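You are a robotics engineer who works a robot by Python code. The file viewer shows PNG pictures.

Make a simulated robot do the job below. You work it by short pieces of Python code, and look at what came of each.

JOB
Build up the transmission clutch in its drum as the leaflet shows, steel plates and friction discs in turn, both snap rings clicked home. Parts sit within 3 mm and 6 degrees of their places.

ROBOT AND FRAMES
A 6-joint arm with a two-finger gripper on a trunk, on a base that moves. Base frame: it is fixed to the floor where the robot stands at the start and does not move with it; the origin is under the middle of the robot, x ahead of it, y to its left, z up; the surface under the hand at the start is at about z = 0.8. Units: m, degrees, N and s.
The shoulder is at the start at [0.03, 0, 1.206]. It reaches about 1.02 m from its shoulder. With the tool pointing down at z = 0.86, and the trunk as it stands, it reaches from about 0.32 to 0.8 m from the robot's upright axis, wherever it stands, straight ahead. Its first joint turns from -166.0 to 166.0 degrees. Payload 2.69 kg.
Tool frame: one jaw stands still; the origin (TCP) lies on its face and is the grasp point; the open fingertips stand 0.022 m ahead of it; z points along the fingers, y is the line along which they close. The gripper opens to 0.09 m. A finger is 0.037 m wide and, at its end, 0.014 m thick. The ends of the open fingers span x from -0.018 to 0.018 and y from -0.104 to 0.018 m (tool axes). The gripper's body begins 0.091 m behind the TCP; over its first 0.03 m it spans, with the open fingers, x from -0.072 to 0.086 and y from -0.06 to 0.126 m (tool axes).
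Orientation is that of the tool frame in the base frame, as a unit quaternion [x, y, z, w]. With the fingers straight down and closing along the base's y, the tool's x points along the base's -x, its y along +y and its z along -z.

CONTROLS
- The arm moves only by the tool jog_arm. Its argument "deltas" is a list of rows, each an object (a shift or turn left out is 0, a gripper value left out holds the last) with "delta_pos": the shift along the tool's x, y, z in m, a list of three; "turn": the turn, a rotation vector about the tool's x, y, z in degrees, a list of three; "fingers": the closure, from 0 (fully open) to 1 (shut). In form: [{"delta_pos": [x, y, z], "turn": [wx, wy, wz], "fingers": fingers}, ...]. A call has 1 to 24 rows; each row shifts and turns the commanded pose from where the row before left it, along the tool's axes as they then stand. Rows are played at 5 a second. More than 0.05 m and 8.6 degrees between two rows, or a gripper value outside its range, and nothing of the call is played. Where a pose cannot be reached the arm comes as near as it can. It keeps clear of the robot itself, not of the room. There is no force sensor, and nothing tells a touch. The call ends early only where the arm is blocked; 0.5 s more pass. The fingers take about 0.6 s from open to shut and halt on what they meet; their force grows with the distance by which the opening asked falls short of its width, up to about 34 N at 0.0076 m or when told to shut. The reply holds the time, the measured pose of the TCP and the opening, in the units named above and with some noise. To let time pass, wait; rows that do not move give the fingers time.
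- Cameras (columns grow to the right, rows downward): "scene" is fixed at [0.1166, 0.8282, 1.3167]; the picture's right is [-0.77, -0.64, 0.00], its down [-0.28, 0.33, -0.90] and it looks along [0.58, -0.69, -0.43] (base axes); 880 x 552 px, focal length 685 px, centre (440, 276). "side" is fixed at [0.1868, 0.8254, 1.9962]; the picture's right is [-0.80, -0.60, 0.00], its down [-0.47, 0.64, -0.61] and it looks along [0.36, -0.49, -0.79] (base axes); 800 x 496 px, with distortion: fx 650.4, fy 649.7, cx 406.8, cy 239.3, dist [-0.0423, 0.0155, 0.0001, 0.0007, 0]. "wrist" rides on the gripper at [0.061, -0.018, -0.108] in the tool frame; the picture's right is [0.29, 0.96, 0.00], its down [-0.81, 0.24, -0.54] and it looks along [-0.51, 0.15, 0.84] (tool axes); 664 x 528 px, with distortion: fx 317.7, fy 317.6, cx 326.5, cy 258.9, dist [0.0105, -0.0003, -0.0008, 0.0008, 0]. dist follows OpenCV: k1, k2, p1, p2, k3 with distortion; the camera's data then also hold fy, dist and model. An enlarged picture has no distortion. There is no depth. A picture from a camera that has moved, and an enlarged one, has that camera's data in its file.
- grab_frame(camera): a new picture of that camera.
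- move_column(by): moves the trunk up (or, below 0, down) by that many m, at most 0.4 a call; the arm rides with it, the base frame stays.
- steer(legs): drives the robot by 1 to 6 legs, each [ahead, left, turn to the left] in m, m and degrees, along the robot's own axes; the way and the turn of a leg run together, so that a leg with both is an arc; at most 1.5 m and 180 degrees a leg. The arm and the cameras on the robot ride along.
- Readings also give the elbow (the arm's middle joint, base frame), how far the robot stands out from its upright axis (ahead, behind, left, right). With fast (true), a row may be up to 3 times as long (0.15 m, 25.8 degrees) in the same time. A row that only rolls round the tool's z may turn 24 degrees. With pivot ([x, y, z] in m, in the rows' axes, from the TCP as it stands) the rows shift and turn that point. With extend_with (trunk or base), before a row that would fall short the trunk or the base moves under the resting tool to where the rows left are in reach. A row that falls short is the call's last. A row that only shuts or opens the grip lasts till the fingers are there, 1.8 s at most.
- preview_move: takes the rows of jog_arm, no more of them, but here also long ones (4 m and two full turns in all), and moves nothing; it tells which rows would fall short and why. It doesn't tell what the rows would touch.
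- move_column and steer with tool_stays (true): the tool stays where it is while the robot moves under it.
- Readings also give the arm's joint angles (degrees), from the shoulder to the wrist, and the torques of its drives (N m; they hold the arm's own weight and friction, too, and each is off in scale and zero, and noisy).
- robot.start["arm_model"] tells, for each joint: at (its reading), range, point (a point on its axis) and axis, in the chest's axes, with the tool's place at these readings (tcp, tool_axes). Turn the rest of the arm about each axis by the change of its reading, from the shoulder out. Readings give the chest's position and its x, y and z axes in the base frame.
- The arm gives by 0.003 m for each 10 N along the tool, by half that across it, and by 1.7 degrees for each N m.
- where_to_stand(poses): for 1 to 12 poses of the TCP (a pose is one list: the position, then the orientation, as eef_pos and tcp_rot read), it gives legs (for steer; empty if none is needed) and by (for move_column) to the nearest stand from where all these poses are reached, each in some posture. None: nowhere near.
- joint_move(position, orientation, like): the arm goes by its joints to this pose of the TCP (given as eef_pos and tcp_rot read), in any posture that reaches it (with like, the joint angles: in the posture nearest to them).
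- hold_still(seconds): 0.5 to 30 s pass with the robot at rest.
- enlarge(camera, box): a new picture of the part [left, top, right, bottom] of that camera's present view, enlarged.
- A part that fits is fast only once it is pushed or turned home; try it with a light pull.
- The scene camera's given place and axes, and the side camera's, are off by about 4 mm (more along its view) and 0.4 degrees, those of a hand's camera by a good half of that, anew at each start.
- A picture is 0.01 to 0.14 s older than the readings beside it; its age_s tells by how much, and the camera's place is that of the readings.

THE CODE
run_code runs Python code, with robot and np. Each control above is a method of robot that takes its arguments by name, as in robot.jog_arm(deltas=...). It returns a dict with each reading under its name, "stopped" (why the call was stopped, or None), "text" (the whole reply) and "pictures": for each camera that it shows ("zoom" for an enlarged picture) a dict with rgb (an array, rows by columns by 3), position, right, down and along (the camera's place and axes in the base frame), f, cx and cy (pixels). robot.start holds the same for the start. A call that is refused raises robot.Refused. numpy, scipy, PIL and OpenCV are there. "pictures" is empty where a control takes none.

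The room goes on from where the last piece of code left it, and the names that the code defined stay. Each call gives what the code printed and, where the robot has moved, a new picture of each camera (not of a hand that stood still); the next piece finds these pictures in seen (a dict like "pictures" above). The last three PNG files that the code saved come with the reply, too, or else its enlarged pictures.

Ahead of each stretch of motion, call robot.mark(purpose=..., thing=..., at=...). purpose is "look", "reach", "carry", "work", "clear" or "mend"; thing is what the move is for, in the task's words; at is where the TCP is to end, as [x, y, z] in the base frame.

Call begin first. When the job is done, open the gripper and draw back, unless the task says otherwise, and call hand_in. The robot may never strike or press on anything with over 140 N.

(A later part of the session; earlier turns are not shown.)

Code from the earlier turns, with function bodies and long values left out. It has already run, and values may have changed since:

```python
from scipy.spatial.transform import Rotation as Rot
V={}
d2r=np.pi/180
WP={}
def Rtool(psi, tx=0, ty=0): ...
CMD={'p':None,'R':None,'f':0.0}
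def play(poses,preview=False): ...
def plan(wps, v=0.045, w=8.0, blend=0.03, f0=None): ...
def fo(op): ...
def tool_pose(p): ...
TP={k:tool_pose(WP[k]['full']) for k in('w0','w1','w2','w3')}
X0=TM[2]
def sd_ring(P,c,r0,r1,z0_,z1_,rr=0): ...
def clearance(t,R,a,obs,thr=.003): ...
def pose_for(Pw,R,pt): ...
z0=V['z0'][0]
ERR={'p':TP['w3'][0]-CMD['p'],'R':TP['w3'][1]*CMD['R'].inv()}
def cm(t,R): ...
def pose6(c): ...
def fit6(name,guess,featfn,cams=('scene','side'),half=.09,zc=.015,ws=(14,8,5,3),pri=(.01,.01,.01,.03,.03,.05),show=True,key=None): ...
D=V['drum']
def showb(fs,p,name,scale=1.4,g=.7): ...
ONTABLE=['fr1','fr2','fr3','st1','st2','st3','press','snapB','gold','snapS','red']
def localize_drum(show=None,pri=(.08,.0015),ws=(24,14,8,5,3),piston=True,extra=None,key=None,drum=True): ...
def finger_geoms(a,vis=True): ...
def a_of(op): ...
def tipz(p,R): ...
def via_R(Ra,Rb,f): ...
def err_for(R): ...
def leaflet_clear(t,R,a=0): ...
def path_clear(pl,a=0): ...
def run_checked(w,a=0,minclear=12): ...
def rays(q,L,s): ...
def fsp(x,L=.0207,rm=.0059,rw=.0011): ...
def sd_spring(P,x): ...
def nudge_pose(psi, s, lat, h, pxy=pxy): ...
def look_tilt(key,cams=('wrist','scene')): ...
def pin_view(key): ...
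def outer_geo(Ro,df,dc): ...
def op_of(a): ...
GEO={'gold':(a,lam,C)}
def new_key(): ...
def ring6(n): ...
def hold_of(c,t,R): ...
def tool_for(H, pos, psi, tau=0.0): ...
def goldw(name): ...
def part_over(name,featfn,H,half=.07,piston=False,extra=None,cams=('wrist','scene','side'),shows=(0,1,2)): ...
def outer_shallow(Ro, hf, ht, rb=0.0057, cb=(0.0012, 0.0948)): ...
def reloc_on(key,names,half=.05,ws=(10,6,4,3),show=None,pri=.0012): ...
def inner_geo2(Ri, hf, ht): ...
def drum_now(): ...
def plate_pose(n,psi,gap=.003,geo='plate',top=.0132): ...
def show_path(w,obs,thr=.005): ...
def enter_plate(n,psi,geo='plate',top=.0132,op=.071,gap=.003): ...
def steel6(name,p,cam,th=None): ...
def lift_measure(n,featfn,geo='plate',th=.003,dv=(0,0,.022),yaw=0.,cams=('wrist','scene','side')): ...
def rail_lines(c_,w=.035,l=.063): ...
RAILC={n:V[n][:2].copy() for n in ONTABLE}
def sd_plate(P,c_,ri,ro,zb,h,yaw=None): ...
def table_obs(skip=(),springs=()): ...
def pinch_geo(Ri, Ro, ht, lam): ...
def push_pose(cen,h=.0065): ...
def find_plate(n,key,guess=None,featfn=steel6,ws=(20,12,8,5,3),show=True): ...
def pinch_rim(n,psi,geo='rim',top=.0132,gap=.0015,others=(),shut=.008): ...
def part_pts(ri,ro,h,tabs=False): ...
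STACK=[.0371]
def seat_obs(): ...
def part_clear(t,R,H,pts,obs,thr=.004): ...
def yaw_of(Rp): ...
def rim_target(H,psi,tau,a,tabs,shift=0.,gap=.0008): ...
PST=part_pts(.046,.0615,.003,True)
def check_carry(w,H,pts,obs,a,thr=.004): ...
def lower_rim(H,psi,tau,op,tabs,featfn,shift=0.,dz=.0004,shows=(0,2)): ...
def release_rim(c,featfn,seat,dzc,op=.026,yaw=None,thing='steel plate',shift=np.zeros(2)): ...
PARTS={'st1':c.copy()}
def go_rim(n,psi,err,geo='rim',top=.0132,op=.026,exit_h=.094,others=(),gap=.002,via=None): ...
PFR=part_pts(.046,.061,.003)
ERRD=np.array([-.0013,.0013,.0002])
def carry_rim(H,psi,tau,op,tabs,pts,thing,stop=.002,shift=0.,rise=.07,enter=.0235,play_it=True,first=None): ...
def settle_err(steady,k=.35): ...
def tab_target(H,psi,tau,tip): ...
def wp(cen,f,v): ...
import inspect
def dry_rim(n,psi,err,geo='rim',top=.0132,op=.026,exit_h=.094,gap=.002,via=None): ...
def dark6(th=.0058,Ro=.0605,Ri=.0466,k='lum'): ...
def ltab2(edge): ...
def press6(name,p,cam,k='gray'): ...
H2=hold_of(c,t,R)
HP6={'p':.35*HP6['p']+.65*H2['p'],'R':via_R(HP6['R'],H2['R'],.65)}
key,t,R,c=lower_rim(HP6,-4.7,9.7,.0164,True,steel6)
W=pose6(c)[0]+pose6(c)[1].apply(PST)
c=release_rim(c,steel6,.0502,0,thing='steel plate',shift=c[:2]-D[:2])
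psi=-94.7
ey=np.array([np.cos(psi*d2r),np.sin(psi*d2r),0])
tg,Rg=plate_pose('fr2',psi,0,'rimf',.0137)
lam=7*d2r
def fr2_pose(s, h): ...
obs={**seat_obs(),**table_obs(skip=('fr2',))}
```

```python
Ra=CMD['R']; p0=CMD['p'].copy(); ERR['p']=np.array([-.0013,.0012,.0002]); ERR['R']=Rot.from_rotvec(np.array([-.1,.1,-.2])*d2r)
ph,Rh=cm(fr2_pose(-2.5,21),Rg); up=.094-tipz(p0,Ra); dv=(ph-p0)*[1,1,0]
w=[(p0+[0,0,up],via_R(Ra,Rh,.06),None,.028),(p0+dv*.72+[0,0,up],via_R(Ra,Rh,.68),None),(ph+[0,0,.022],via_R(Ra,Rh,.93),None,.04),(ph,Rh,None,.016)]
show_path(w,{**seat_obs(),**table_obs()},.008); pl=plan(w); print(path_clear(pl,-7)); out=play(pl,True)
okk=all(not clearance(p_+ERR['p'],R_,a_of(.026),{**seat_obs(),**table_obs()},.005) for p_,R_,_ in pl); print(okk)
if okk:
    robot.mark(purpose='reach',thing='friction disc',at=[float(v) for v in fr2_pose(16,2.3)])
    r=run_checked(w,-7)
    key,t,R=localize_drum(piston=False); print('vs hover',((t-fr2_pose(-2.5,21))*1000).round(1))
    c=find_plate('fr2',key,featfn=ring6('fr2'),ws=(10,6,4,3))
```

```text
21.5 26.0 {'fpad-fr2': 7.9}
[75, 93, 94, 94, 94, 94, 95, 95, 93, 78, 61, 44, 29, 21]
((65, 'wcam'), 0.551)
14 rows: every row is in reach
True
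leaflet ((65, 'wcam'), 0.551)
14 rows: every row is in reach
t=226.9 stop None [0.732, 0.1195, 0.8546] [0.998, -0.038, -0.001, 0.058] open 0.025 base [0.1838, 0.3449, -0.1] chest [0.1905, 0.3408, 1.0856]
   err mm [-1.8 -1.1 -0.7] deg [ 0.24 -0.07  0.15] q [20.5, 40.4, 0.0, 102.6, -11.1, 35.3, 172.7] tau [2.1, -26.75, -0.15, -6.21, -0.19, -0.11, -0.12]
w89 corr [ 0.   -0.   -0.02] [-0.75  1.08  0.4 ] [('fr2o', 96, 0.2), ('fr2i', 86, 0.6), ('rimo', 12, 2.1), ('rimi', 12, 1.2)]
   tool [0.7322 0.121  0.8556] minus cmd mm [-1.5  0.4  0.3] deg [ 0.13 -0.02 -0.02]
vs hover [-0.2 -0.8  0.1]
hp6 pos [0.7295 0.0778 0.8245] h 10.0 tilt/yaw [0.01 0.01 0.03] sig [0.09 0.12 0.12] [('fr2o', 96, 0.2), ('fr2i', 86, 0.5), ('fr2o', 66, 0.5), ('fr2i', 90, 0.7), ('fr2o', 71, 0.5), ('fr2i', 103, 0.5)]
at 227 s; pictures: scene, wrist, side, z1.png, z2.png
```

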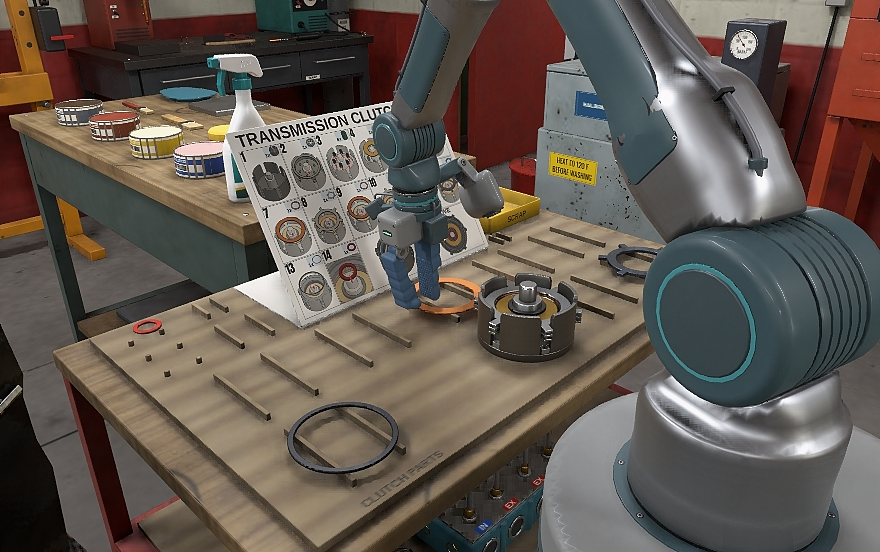

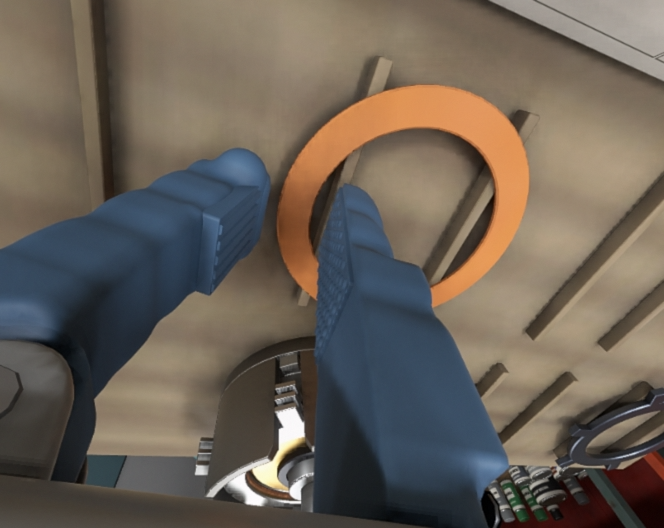

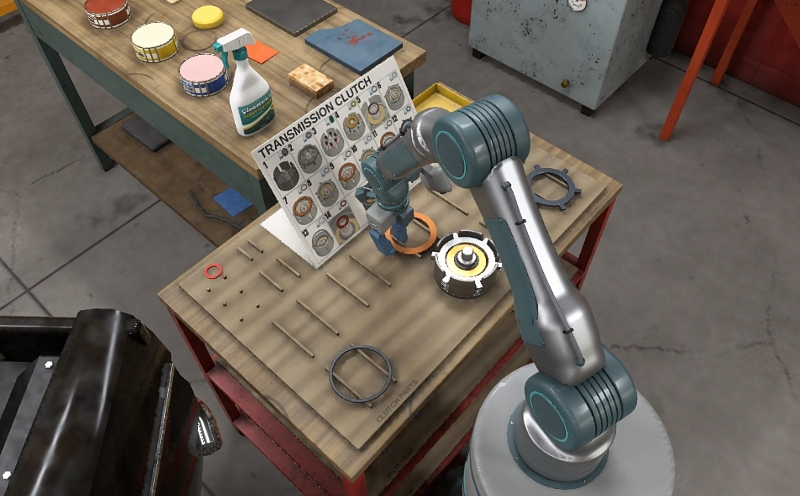

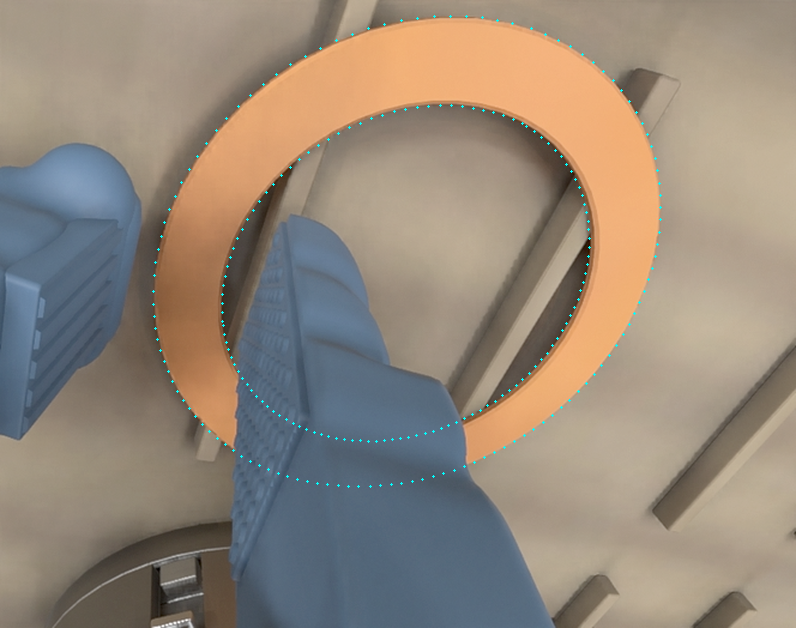

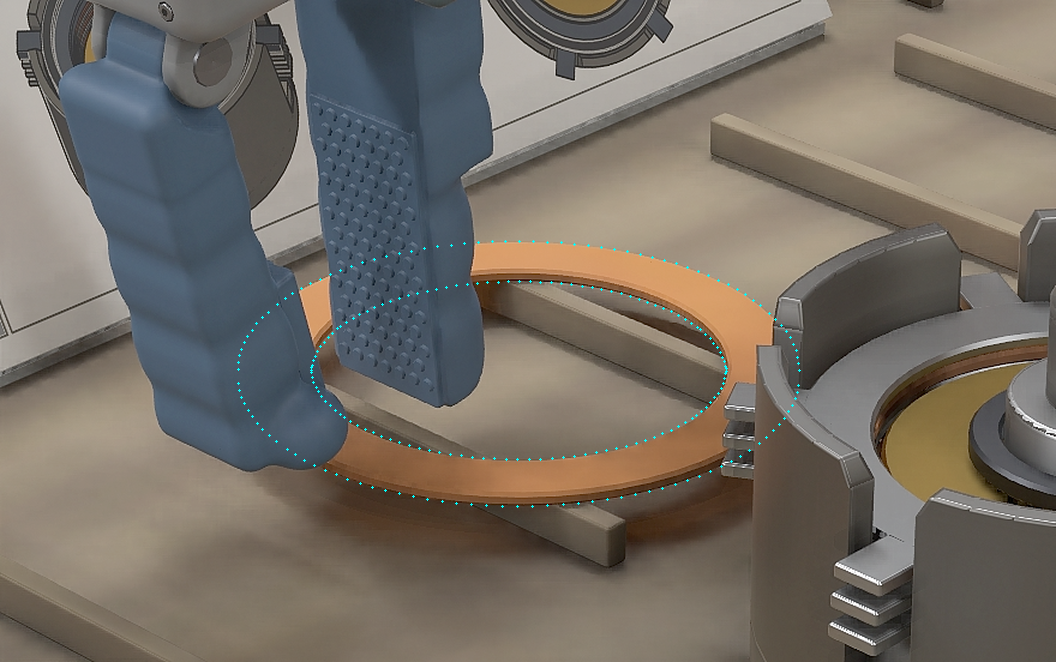

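```python
settle_err((-.0013,.0012,.0005),.5)
seq=[(-2.5,18),(-2.4,13.2),(-1.8,11),(1,10.8),(5,10.6),(9,9),(13,5.5),(15.5,2.8),(16,2.3)]
r=play([cm(fr2_pose(s,h),Rg)+(None,) for s,h in seq])
V['fr2'][:2]-=ey[:2]*.016; ONTABLE.remove('fr2')
key=new_key(); t,R=tool_pose(WP[key]['full']); TP[key]=(t,R)
c=find_plate('fr2',key,featfn=ring6('fr2'),ws=(14,8,5,3)); print('vs expected',(c[:2]-V['fr2'][:2])*1000); V['fr2'][:2]=c[:2]; ONTABLE.append('fr2')
t,R=reloc_on(key,['fr2'],half=.1,ws=(8,5,3)); e=R.inv().apply(np.r_[V['fr2'][:2],z0+.0137]-t)-GEO['rimf'][2]; print('part vs grip pose mm',(e*1000).round(1))
```

```text
t=228.4 stop None [0.7324, 0.1279, 0.8427] [0.998, -0.038, -0.001, 0.054] open 0.025 base [0.1838, 0.3448, -0.1] chest [0.1906, 0.3408, 1.0855]
   err mm [-2.8 -9.3  6.3] deg [ 0.93 -0.21  0.33] q [19.9, 41.4, 0.0, 103.1, -10.5, 34.0, 172.9] tau [1.83, -27.56, -0.18, -5.87, -0.08, -0.02, -0.09]
hp6 pos [0.7305 0.0915 0.8247] h 10.2 tilt/yaw [-0.    0.01 -0.02] sig [0.27 0.48 0.25] [('fr2o', 3, 1.7), ('fr2i', 9, 1.5), ('fr2o', 27, 1.6), ('fr2i', 26, 1.1), ('fr2o', 22, 1.8), ('fr2i', 13, 1.4)]
vs expected [-0.2702 -2.3421]
w90 corr [ 0.   -0.04  0.03] [('fr2i', 9, 1.4)]
minus cmd [-1.2104 -7.3531  8.6108]
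part vs grip pose mm [-1.2 -6.4  6.9]
at 228 s; pictures: scene, wrist, side, z1.png, z2.png
```

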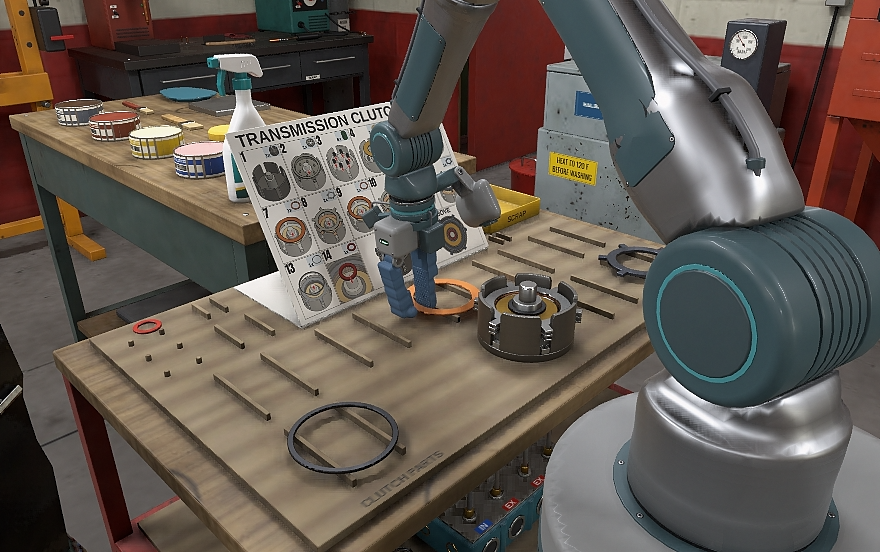

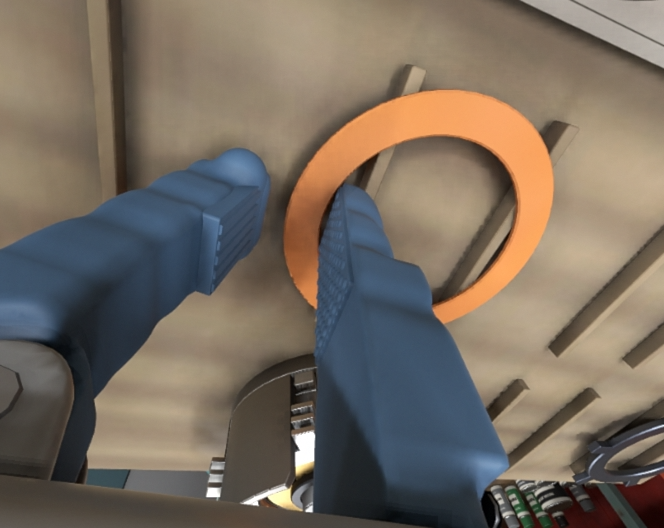

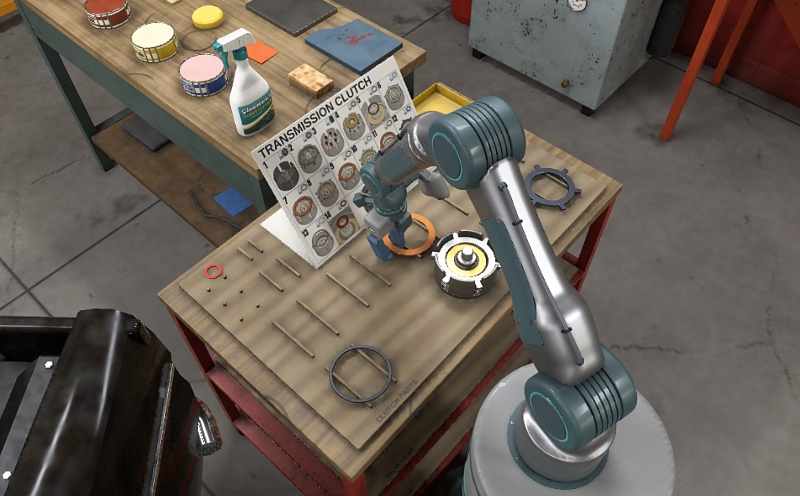

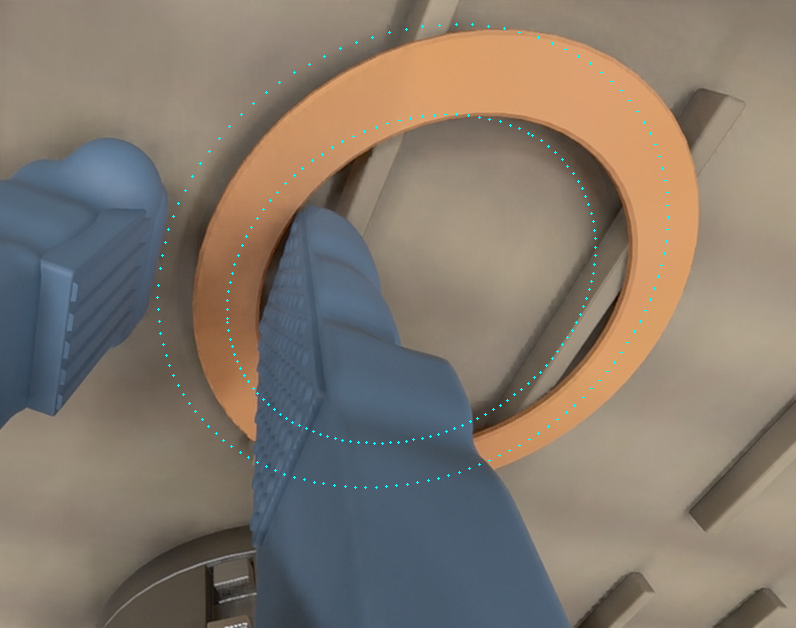

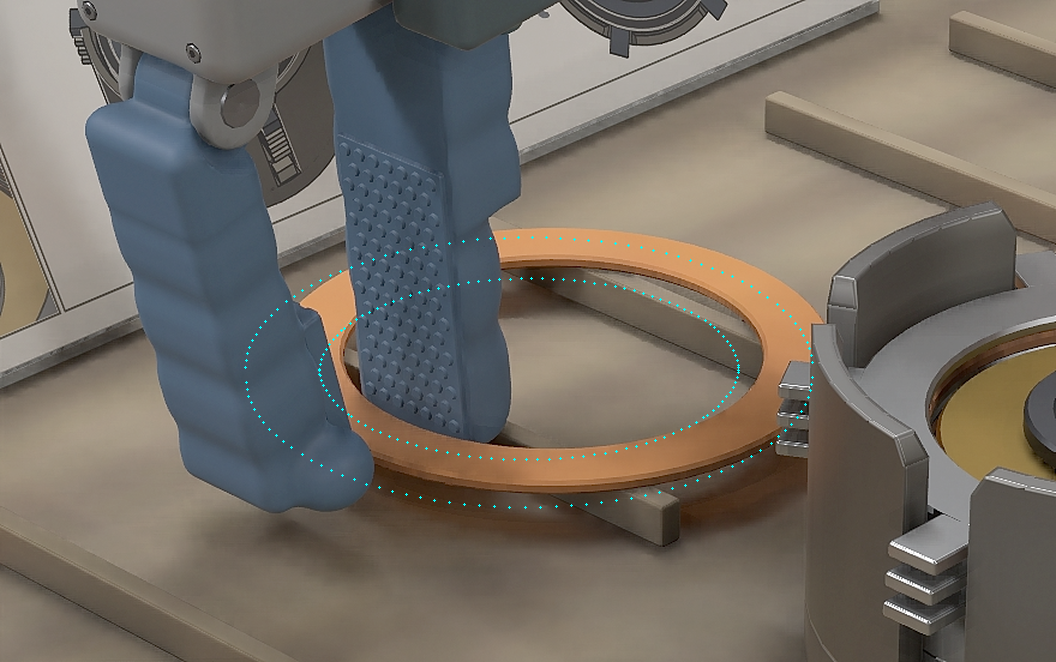

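```python
print(robot.preview_move(deltas=[{'delta_pos':[0,0,0]}])['text'])
print(robot.preview_move(deltas=[{'delta_pos':[0,0,0],'turn':[0,0,-1]}])['text'])
print(robot.preview_move(deltas=[{'delta_pos':[0,0,0],'turn':[0,0,1]}])['text'])
key=new_key(); t,R=tool_pose(WP[key]['full']); TP[key]=(t,R)
V['fr2'][:2]=np.array([.7295,.0779])-ey[:2]*.006
c=find_plate('fr2',key,featfn=ring6('fr2'),ws=(24,14,8,5,3)); print('moved',(c[:2]-[.7295,.0779])*1000); V['fr2'][:2]=c[:2]
t,R=reloc_on(key,['fr2'],half=.1,ws=(8,5,3)); e=R.inv().apply(np.r_[V['fr2'][:2],z0+.0137]-t)-GEO['rimf'][2]; print('part vs grip pose mm',(e*1000).round(1),'tip h',((t+R.apply([X0,.0014,.0203]))[2]-z0)*1000,(R*Rg.inv()).as_rotvec()/d2r)
```

```text
every row is in reach
every row is in reach
every row is in reach
hp6 pos [0.7301 0.0837 0.8246] h 10.0 tilt/yaw [-0.02 -0.    1.38] sig [0.21 0.18 0.16] [('fr2o', 61, 1.0), ('fr2i', 37, 1.4), ('fr2o', 70, 0.4), ('fr2i', 105, 0.9), ('fr2o', 86, 0.3), ('fr2i', 89, 0.5)]
moved [0.5564 5.7578]
w91 corr [-0.28  0.83  1.41] [('fr2o', 94, 0.2), ('fr2i', 75, 0.5)]
minus cmd [-2.7387 -7.4472  7.9397]
part vs grip pose mm [0.4 1.3 7. ] tip h 9.79770362795007 [ 0.869  -0.1392  0.3546]
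at 228 s; pictures: scene, wrist, side, z1.png, z2.png
```

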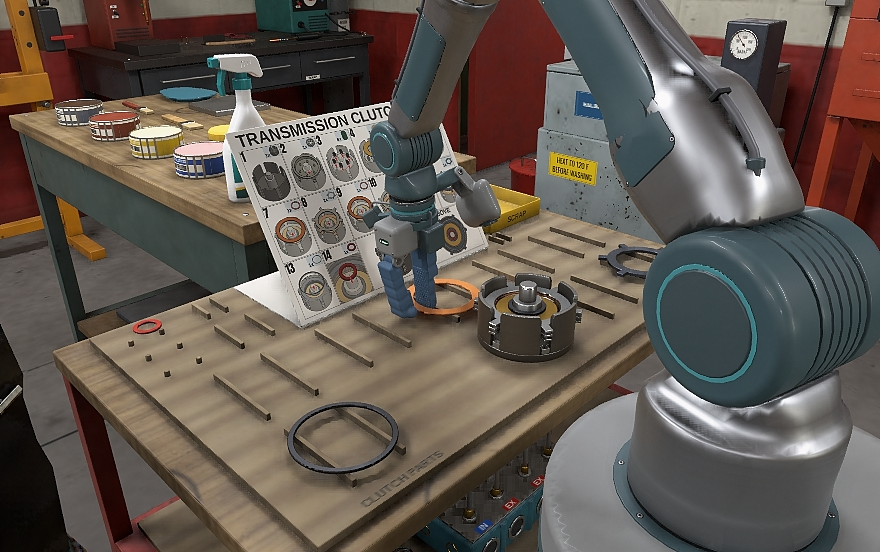

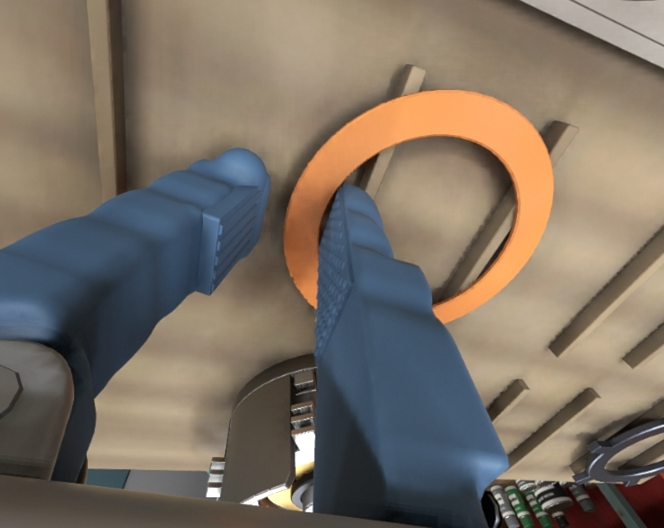

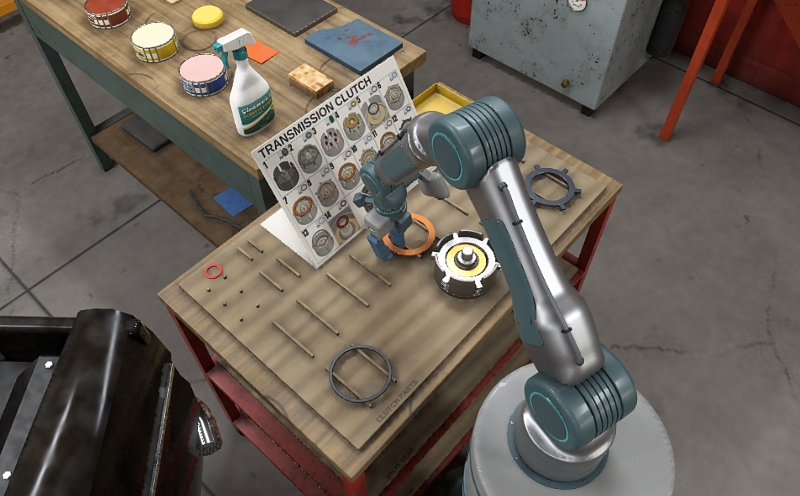

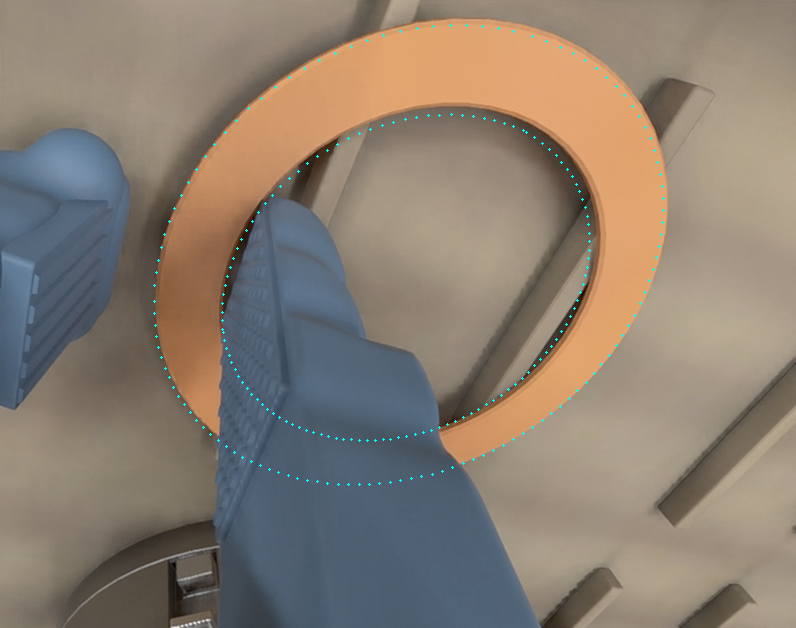

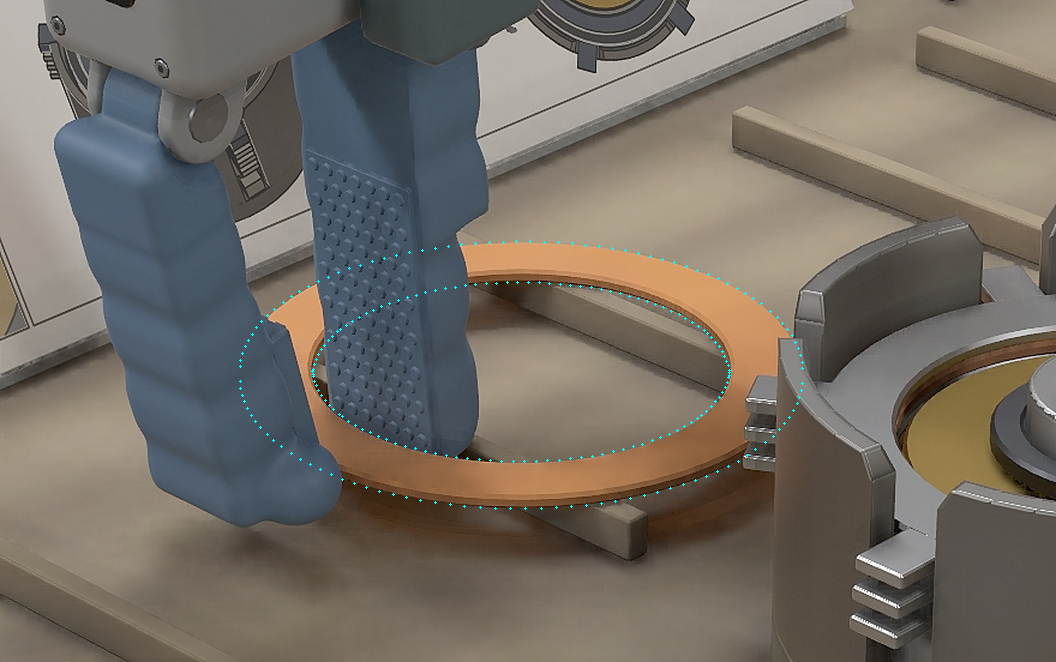

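```python
ERR['p']=np.array([-.0013,.0010,.0003]); ERR['R']=Rot.from_rotvec(np.array([.1,0,0])*d2r); CMD['p'],CMD['R']=cm(t,R)
c0=np.array([.7295,.0779]); eyr=ey[:2].copy()
def fr2_pose2(s,h,ps):
    Rr=Rtool(ps,-7); e_=np.array([np.cos(ps*d2r),np.sin(ps*d2r),0]); tt=pose_for(np.r_[c0-eyr*s/1000,z0+.0137],Rr,GEO['rimf'][2]); dz=h/1000-((tt+Rr.apply([X0,.0014,.0203]))[2]-z0)
    return tt-e_*dz*np.tan(lam)+[0,0,dz],Rr
seq=[(7.2,10.2,-92.8),(10,9.2,-91.2),(13.5,6.8,-90.4),(16.3,3.8,-90.2),(17.5,2.3,-90.2),(17.6,2.1,-90.2)]
print('now',((fr2_pose2(5.8,9.8,-94.35)[0]-t)*1000).round(1))
for s_,h_,ps in seq: print(s_,h_,clearance(*fr2_pose2(s_,h_,ps),a_of(.025),obs,.004))
poses=[cm(*fr2_pose2(*a_))+(None,) for a_ in seq]
if 'every row' in play(poses,True):
    r=play(poses); print(r['text'][-420:])
    V['fr2'][:2]=c0-eyr*.0175
    key=new_key(); t,R=tool_pose(WP[key]['full']); TP[key]=(t,R)
    c=find_plate('fr2',key,featfn=ring6('fr2'),ws=(24,14,8,5,3),show=False); print('moved',(c[:2]-c0)*1000); V['fr2'][:2]=c[:2]
    t,R=reloc_on(key,['fr2'],half=.1,ws=(10,8,5,3),show='z1.png'); e=R.inv().apply(np.r_[V['fr2'][:2],z0+.0137]-t)-GEO['rimf'][2]; print('part vs grip pose mm',(e*1000).round(1),'tip h',((t+R.apply([X0,.0014,.0203]))[2]-z0)*1000,(R*Rtool(-90.2,-7).inv()).as_rotvec()/d2r)
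```

```text
now [ 0.3 -1.  -0.1]
7.2 10.2 {'fpad-fr2rail': 1.3}
10 9.2 {'fpad-fr2rail': 1.5}
13.5 6.8 {}
16.3 3.8 {'fpad-board': 3.8, 'fbody-fr2rail': 2.1}
17.5 2.3 {'fpad-board': 2.3, 'fbody-fr2rail': 1.7, 'tcap-board': 3.8}
17.6 2.1 {'fpad-board': 2.1, 'fbody-fr2rail': 1.7, 'tcap-board': 3.6}
6 rows: every row is in reach
t=229.7 stop None [0.7304, 0.1375, 0.8364] [0.998, -0.002, -0.003, 0.058] open 0.025 base [0.1838, 0.3448, -0.1] chest [0.1906, 0.3408, 1.0855]
   err mm [-1.4 -1.2  0.1] deg [ 0.45  0.33 -0.05] q [18.8, 41.7, 0.0, 104.2, -11.9, 32.6, 171.2] tau [1.54, -26.77, -0.31, -6.29, -0.14, -0.13, -0.08]
.9, 32.6, 171.2]
joint torques: [1.54, -26.77, -0.31, -6.29, -0.14, -0.13, -0.08]
elbow: [0.5, 0.2449, 1.3632]
joints allow a turn about the tool's z of: [0.0, -340.0]
trunk travel left (down, up): [-0.155, 0.385]
robot x, y, heading: [0.1838, 0.3448, -0.1]
stands out: [0.633, 0.27, 0.27, 0.328]
chest position: [0.1906, 0.3408, 1.0855]
chest axes: [[1.0, -0.0027, -0.0032], [0.0027, 1.0, 0.001], [0.0032, -0.001, 1.0]]
hp6 pos [0.732  0.0941 0.8246] h 10.1 tilt/yaw [ 0.01  0.02 -1.08] sig [0.1  0.14 0.13] [('fr2o', 94, 0.5), ('fr2i', 72, 0.6), ('fr2o', 73, 0.3), ('fr2i', 96, 0.7), ('fr2o', 86, 0.6), ('fr2i', 81, 0.6)]
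moved [ 2.5402 16.1654]
w92 corr [ 0.11  0.25 -0.19] [('fr2o', 95, 0.2), ('fr2i', 73, 0.5)]
minus cmd [-1.1242  0.7187  0.0177]
part vs grip pose mm [ 1.   1.2 -0.6] tip h 1.7939859320332818 [ 0.3201  0.2398 -0.0608]
at 230 s; pictures: scene, wrist, side, z1.png
```

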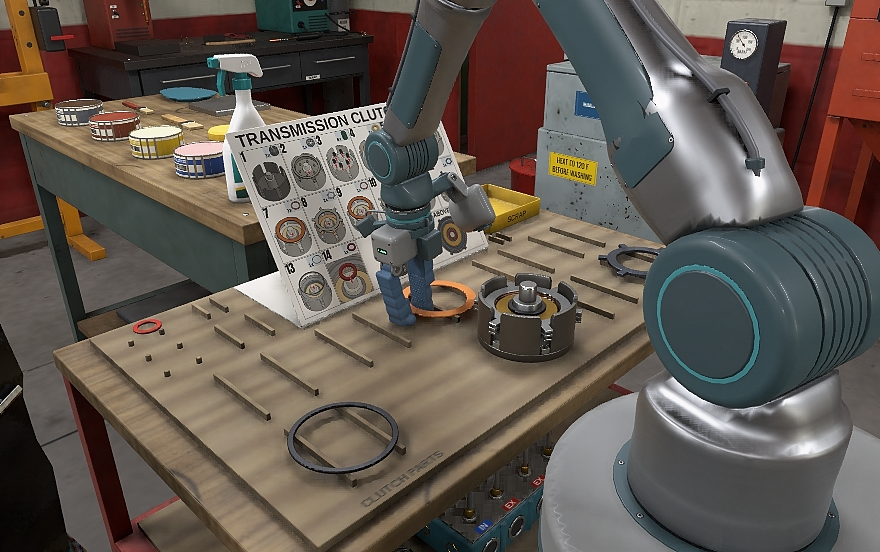

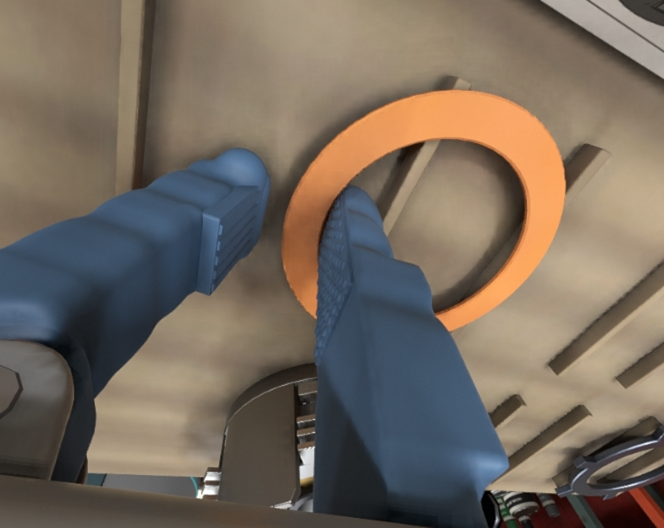

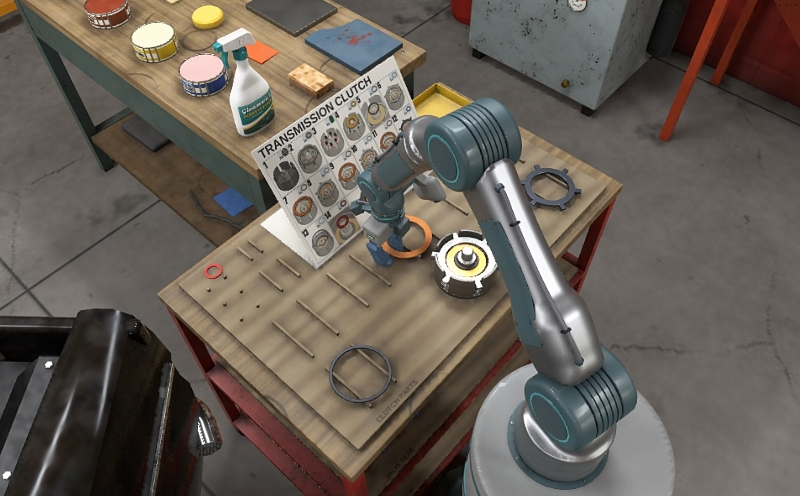

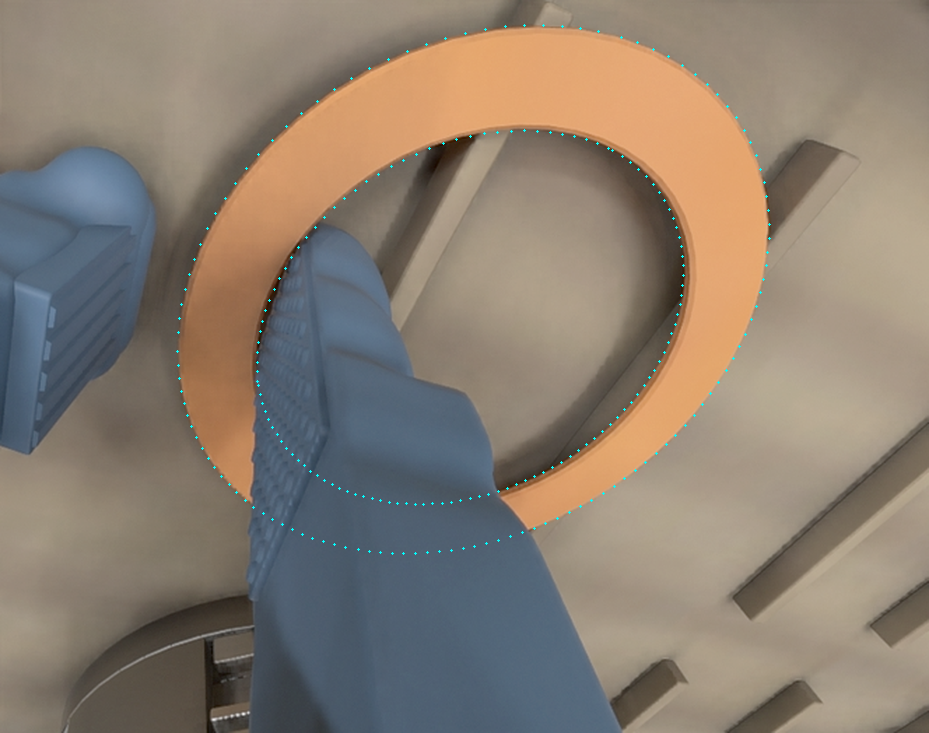

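```python
r=play([(CMD['p'],CMD['R'],fo(.008))])
if .013<r['opening']<.019:
    robot.mark(purpose='carry',thing='friction disc',at=[float(v) for v in np.r_[D[:2],z0+.07]])
    p1=CMD['p'].copy(); R1=CMD['R']; Cc=GEO['rimf'][2]; cc=p1+R1.apply(Cc)
    def lp(dz,dx,a_): R_=Rot.from_rotvec([0,0,a_*d2r])*R1; return (cc+[dx,0,dz]-R_.apply(Cc),R_,None)
    poses=[lp(.003,0,.2),lp(.013,0,1.5),lp(.026,0,4)]
    if 'every row' in play(poses,True):
        r=play(poses); ONTABLE.remove('fr2'); key=new_key(); t,R=tool_pose(WP[key]['full']); TP[key]=(t,R)
        key,t,R=localize_drum(piston=False,key=key)
        c,fs,pics=fit6('hp6',np.r_[t+R.apply(Cc)-[0,0,.0035],0,0,0],ring6('fr2'),cams=('wrist','scene','side'),half=.095,zc=0,key=key,ws=(12,8,5,3),show=False)
        for i,p in enumerate(pics[:2]): showb(fs,p,'z%d.png'%(i+1),1.2)
        HP6=hold_of(c,t,R); print('in tool',(HP6['p']*1000).round(1),'open',r['opening'])
        for tau in (6,7,8,9,10):
            tf,Rf,ps=rim_target(HP6,-64.7,tau,a_of(.016),False)
            W=tf+Rf.apply(HP6['p']+HP6['R'].apply(PFR)); print(tau,'low %.1f high %.1f'%((W[:,2].min()-z0)*1000,(W[:,2].max()-z0)*1000),part_clear(tf,Rf,HP6,PFR,seat_obs(),.005),clearance(tf,Rf,a_of(.016),seat_obs(),.005))
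```

```text
t=230.4 stop None [0.7303, 0.1375, 0.8357] [0.998, 0.0, 0.0, 0.063] open 0.0162 base [0.1838, 0.3449, -0.1] chest [0.1905, 0.3409, 1.0855]
   err mm [-1.5 -1.2 -0.6] deg [-0.12  0.    0.2 ] q [18.7, 41.5, 0.0, 104.7, -12.7, 32.0, 172.0] tau [2.42, -27.17, -0.12, -5.88, -0.16, -0.03, -0.1]
3 rows: every row is in reach
t=231.5 stop None [0.7271, 0.1375, 0.8616] [0.998, 0.033, 0.001, 0.058] open 0.0162 base [0.1838, 0.3448, -0.1] chest [0.1905, 0.3408, 1.0855]
   err mm [-1.6 -1.1 -0.7] deg [ 0.44  0.13 -0.02] q [19.0, 38.5, 0.0, 105.2, -11.2, 34.0, 166.2] tau [1.04, -26.33, -0.1, -7.1, -0.24, 0.02, -0.05]
w93 corr [-0.  0. -0.] [-0.51 -0.02 -0.09] [('rimo', 14, 0.7), ('rimi', 15, 1.0)]
   tool [0.7289 0.1382 0.8617] minus cmd mm [ 0.3 -0.4 -0.6] deg [0.39 0.14 0.02]
hp6 pos [0.7334 0.0924 0.8499] h 35.4 tilt/yaw [ 0.84  0.27 -0.59] sig [0.14 0.19 0.19] [('fr2o', 85, 0.5), ('fr2i', 70, 1.8), ('fr2o', 75, 0.3), ('fr2i', 81, 1.3), ('fr2o', 70, 1.2), ('fr2i', 72, 1.5)]
in tool [ 1.4 44.3 17.1] open 0.0162
6 low 61.9 high 77.7 {'wall': 2.9} {'tpad-wall': 4.9, 'ttip-wall': 1.6, 'tcap-wall': 0.7}
7 low 59.7 high 77.5 {'wall': 2.9} {'tpad-wall': 4.9, 'ttip-wall': 1.5, 'tcap-wall': 0.7}
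8 low 57.4 high 77.4 {'wall': 2.9, 'stack': 4.2} {'tpad-wall': 4.8, 'ttip-wall': 1.5, 'tcap-wall': 0.7}
9 low 55.2 high 77.2 {'wall': 2.9, 'stack': 2.0} {'tpad-wall': 4.8, 'ttip-wall': 1.4, 'tcap-wall': 0.7}
10 low 52.9 high 77.0 {'wall': 2.9, 'stack': -0.3} {'tpad-wall': 4.8, 'ttip-wall': 1.3, 'tcap-wall': 0.7}
at 231 s; pictures: scene, wrist, side, z1.png, z2.png
```

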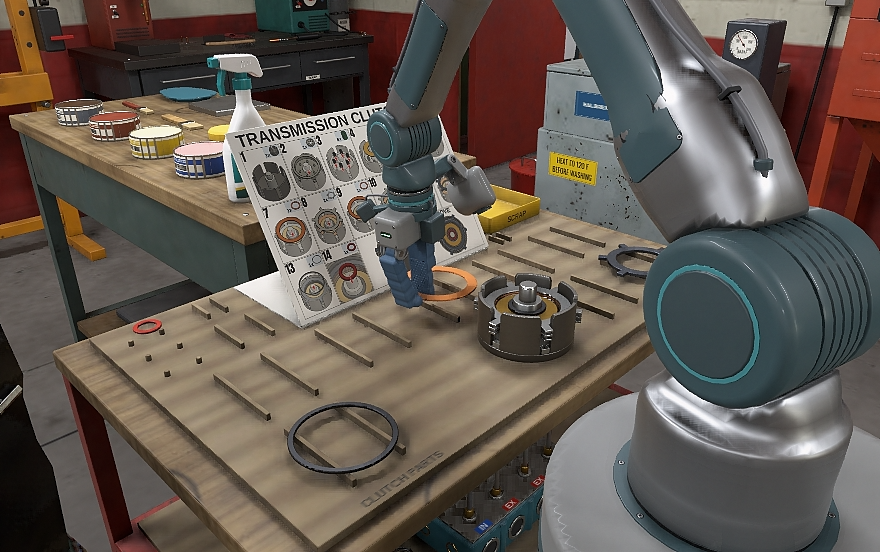

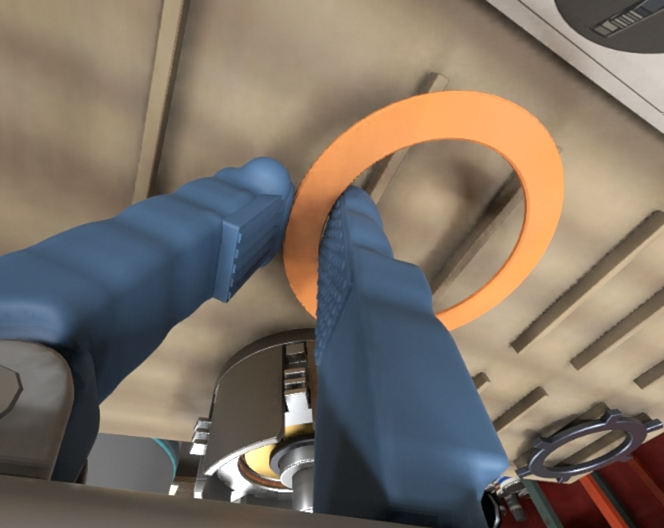

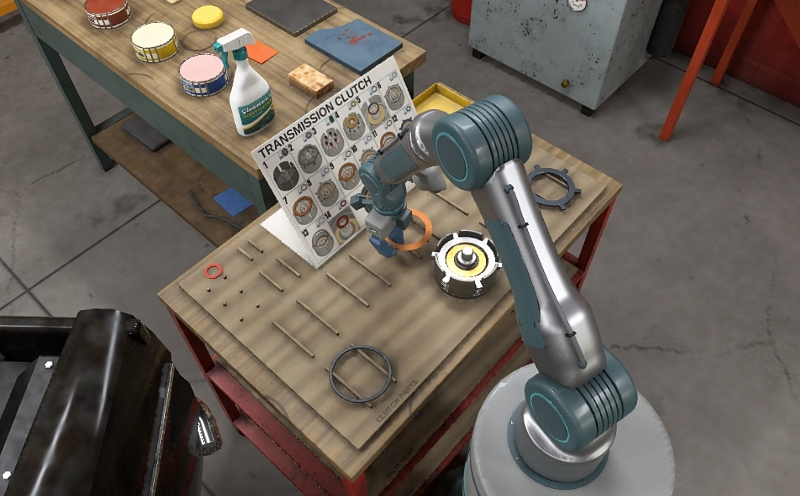

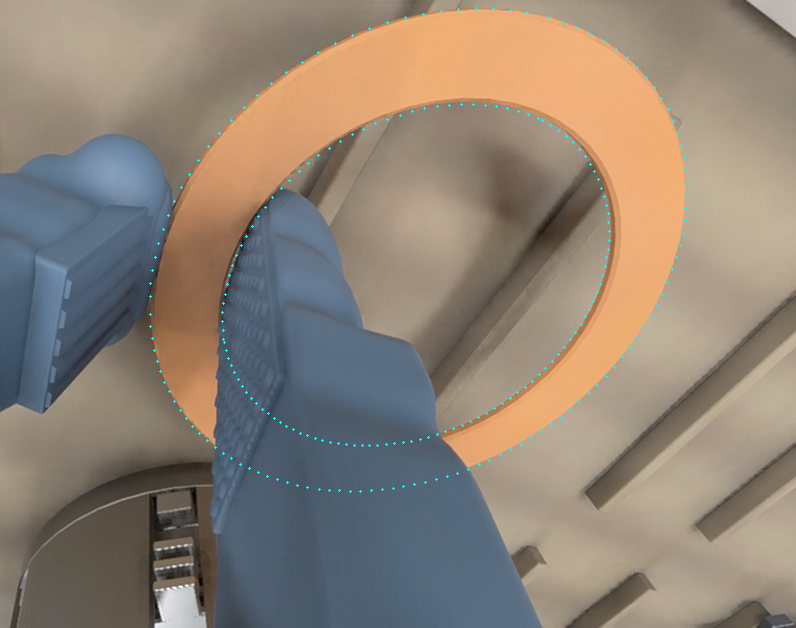

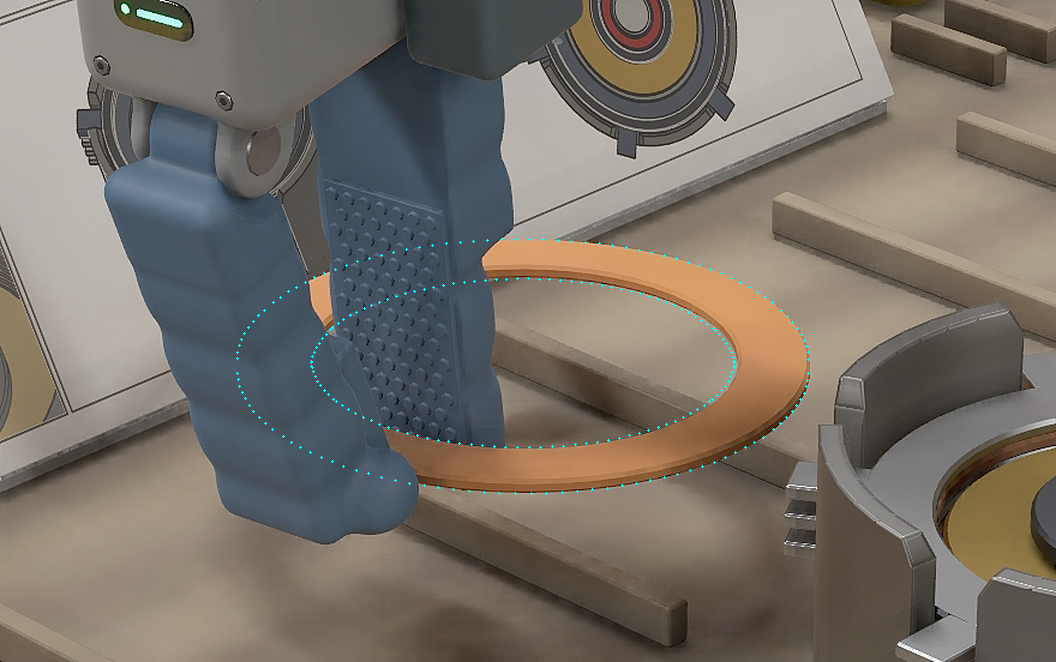

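```python
w=carry_rim(HP6,-64.7,8.5,.016,False,PFR,'friction disc',stop=.0025,enter=.0235,play_it=False)
pl=plan(w); bad=[part_clear(p_+ERR['p'],R_,HP6,PFR,{**seat_obs(),**table_obs()},.002) for p_,R_,_ in pl]; print(bad)
if not any(bad):
    r=run_checked(w,-13)
    key,t,R,c,g=part_over('hp6',ring6('fr2'),HP6,half=.095)
    H2=hold_of(c,t,R); print(part_clear(t,R,H2,PFR,seat_obs(),.008),clearance(t,R,a_of(.016),seat_obs(),.006))
```

```text
h 71.2 {'wall': 2.8} {}
   h 69.3 {'wall': 2.7} {}
   h 67.5 {'wall': 2.7} {}
part-leaflet 43 [(160, 48), (158, 77), (137, 99), (102, 104), (66, 105), (31, 106), (12, 102), (2, 96), (0, 87), (0, 79), (0, 71), (0, 67)]
[{}, {}, {}, {}, {}, {}, {}, {}, {}, {}, {}, {}]
leaflet ((84, 'wcam'), 0.535)
12 rows: every row is in reach
t=234.3 stop None [0.5514, 0.1261, 0.8989] [0.976, 0.219, -0.004, -0.013] open 0.0162 base [0.1838, 0.3449, -0.1] chest [0.1899, 0.3418, 1.0853]
   err mm [-0.6 -2.5 -1. ] deg [ 0.29  0.49 -0.23] q [33.0, 21.6, 0.0, 129.7, 1.5, 29.8, 120.1] tau [1.43, -18.85, 0.02, -5.95, -0.14, -0.44, -0.04]
w94 corr [0.   0.01 0.  ] [-0.97 -0.21 -0.8 ] [('rimo', 41, 1.8), ('rimi', 43, 1.7), ('hub', 20, 0.6)]
   tool [0.5516 0.1278 0.9   ] minus cmd mm [-0.4 -0.8  0.1] deg [ 0.2   0.42 -0.06]
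hp6 pos [0.5718 0.0891 0.8817] h 67.2 tilt/yaw [ 8.08  3.96 20.33] sig [0.13 0.17 0.14] [('fr2o', 86, 1.2), ('fr2i', 67, 0.5), ('fr2o', 92, 0.3), ('fr2i', 87, 0.5), ('fr2o', 88, 0.8), ('fr2i', 76, 1.3)]
   in tool [ 1.6 44.1 17.2] off drum [ 1.05 -1.61] | by hold [ 0.93 -1.9 ] h 67.3
{'wall': 1.3, 'stack': 4.5} {'ttip-wall': 4.0, 'tcap-wall': 3.3}
at 234 s; pictures: scene, wrist, side, z1.png, z2.png, z3.png
```

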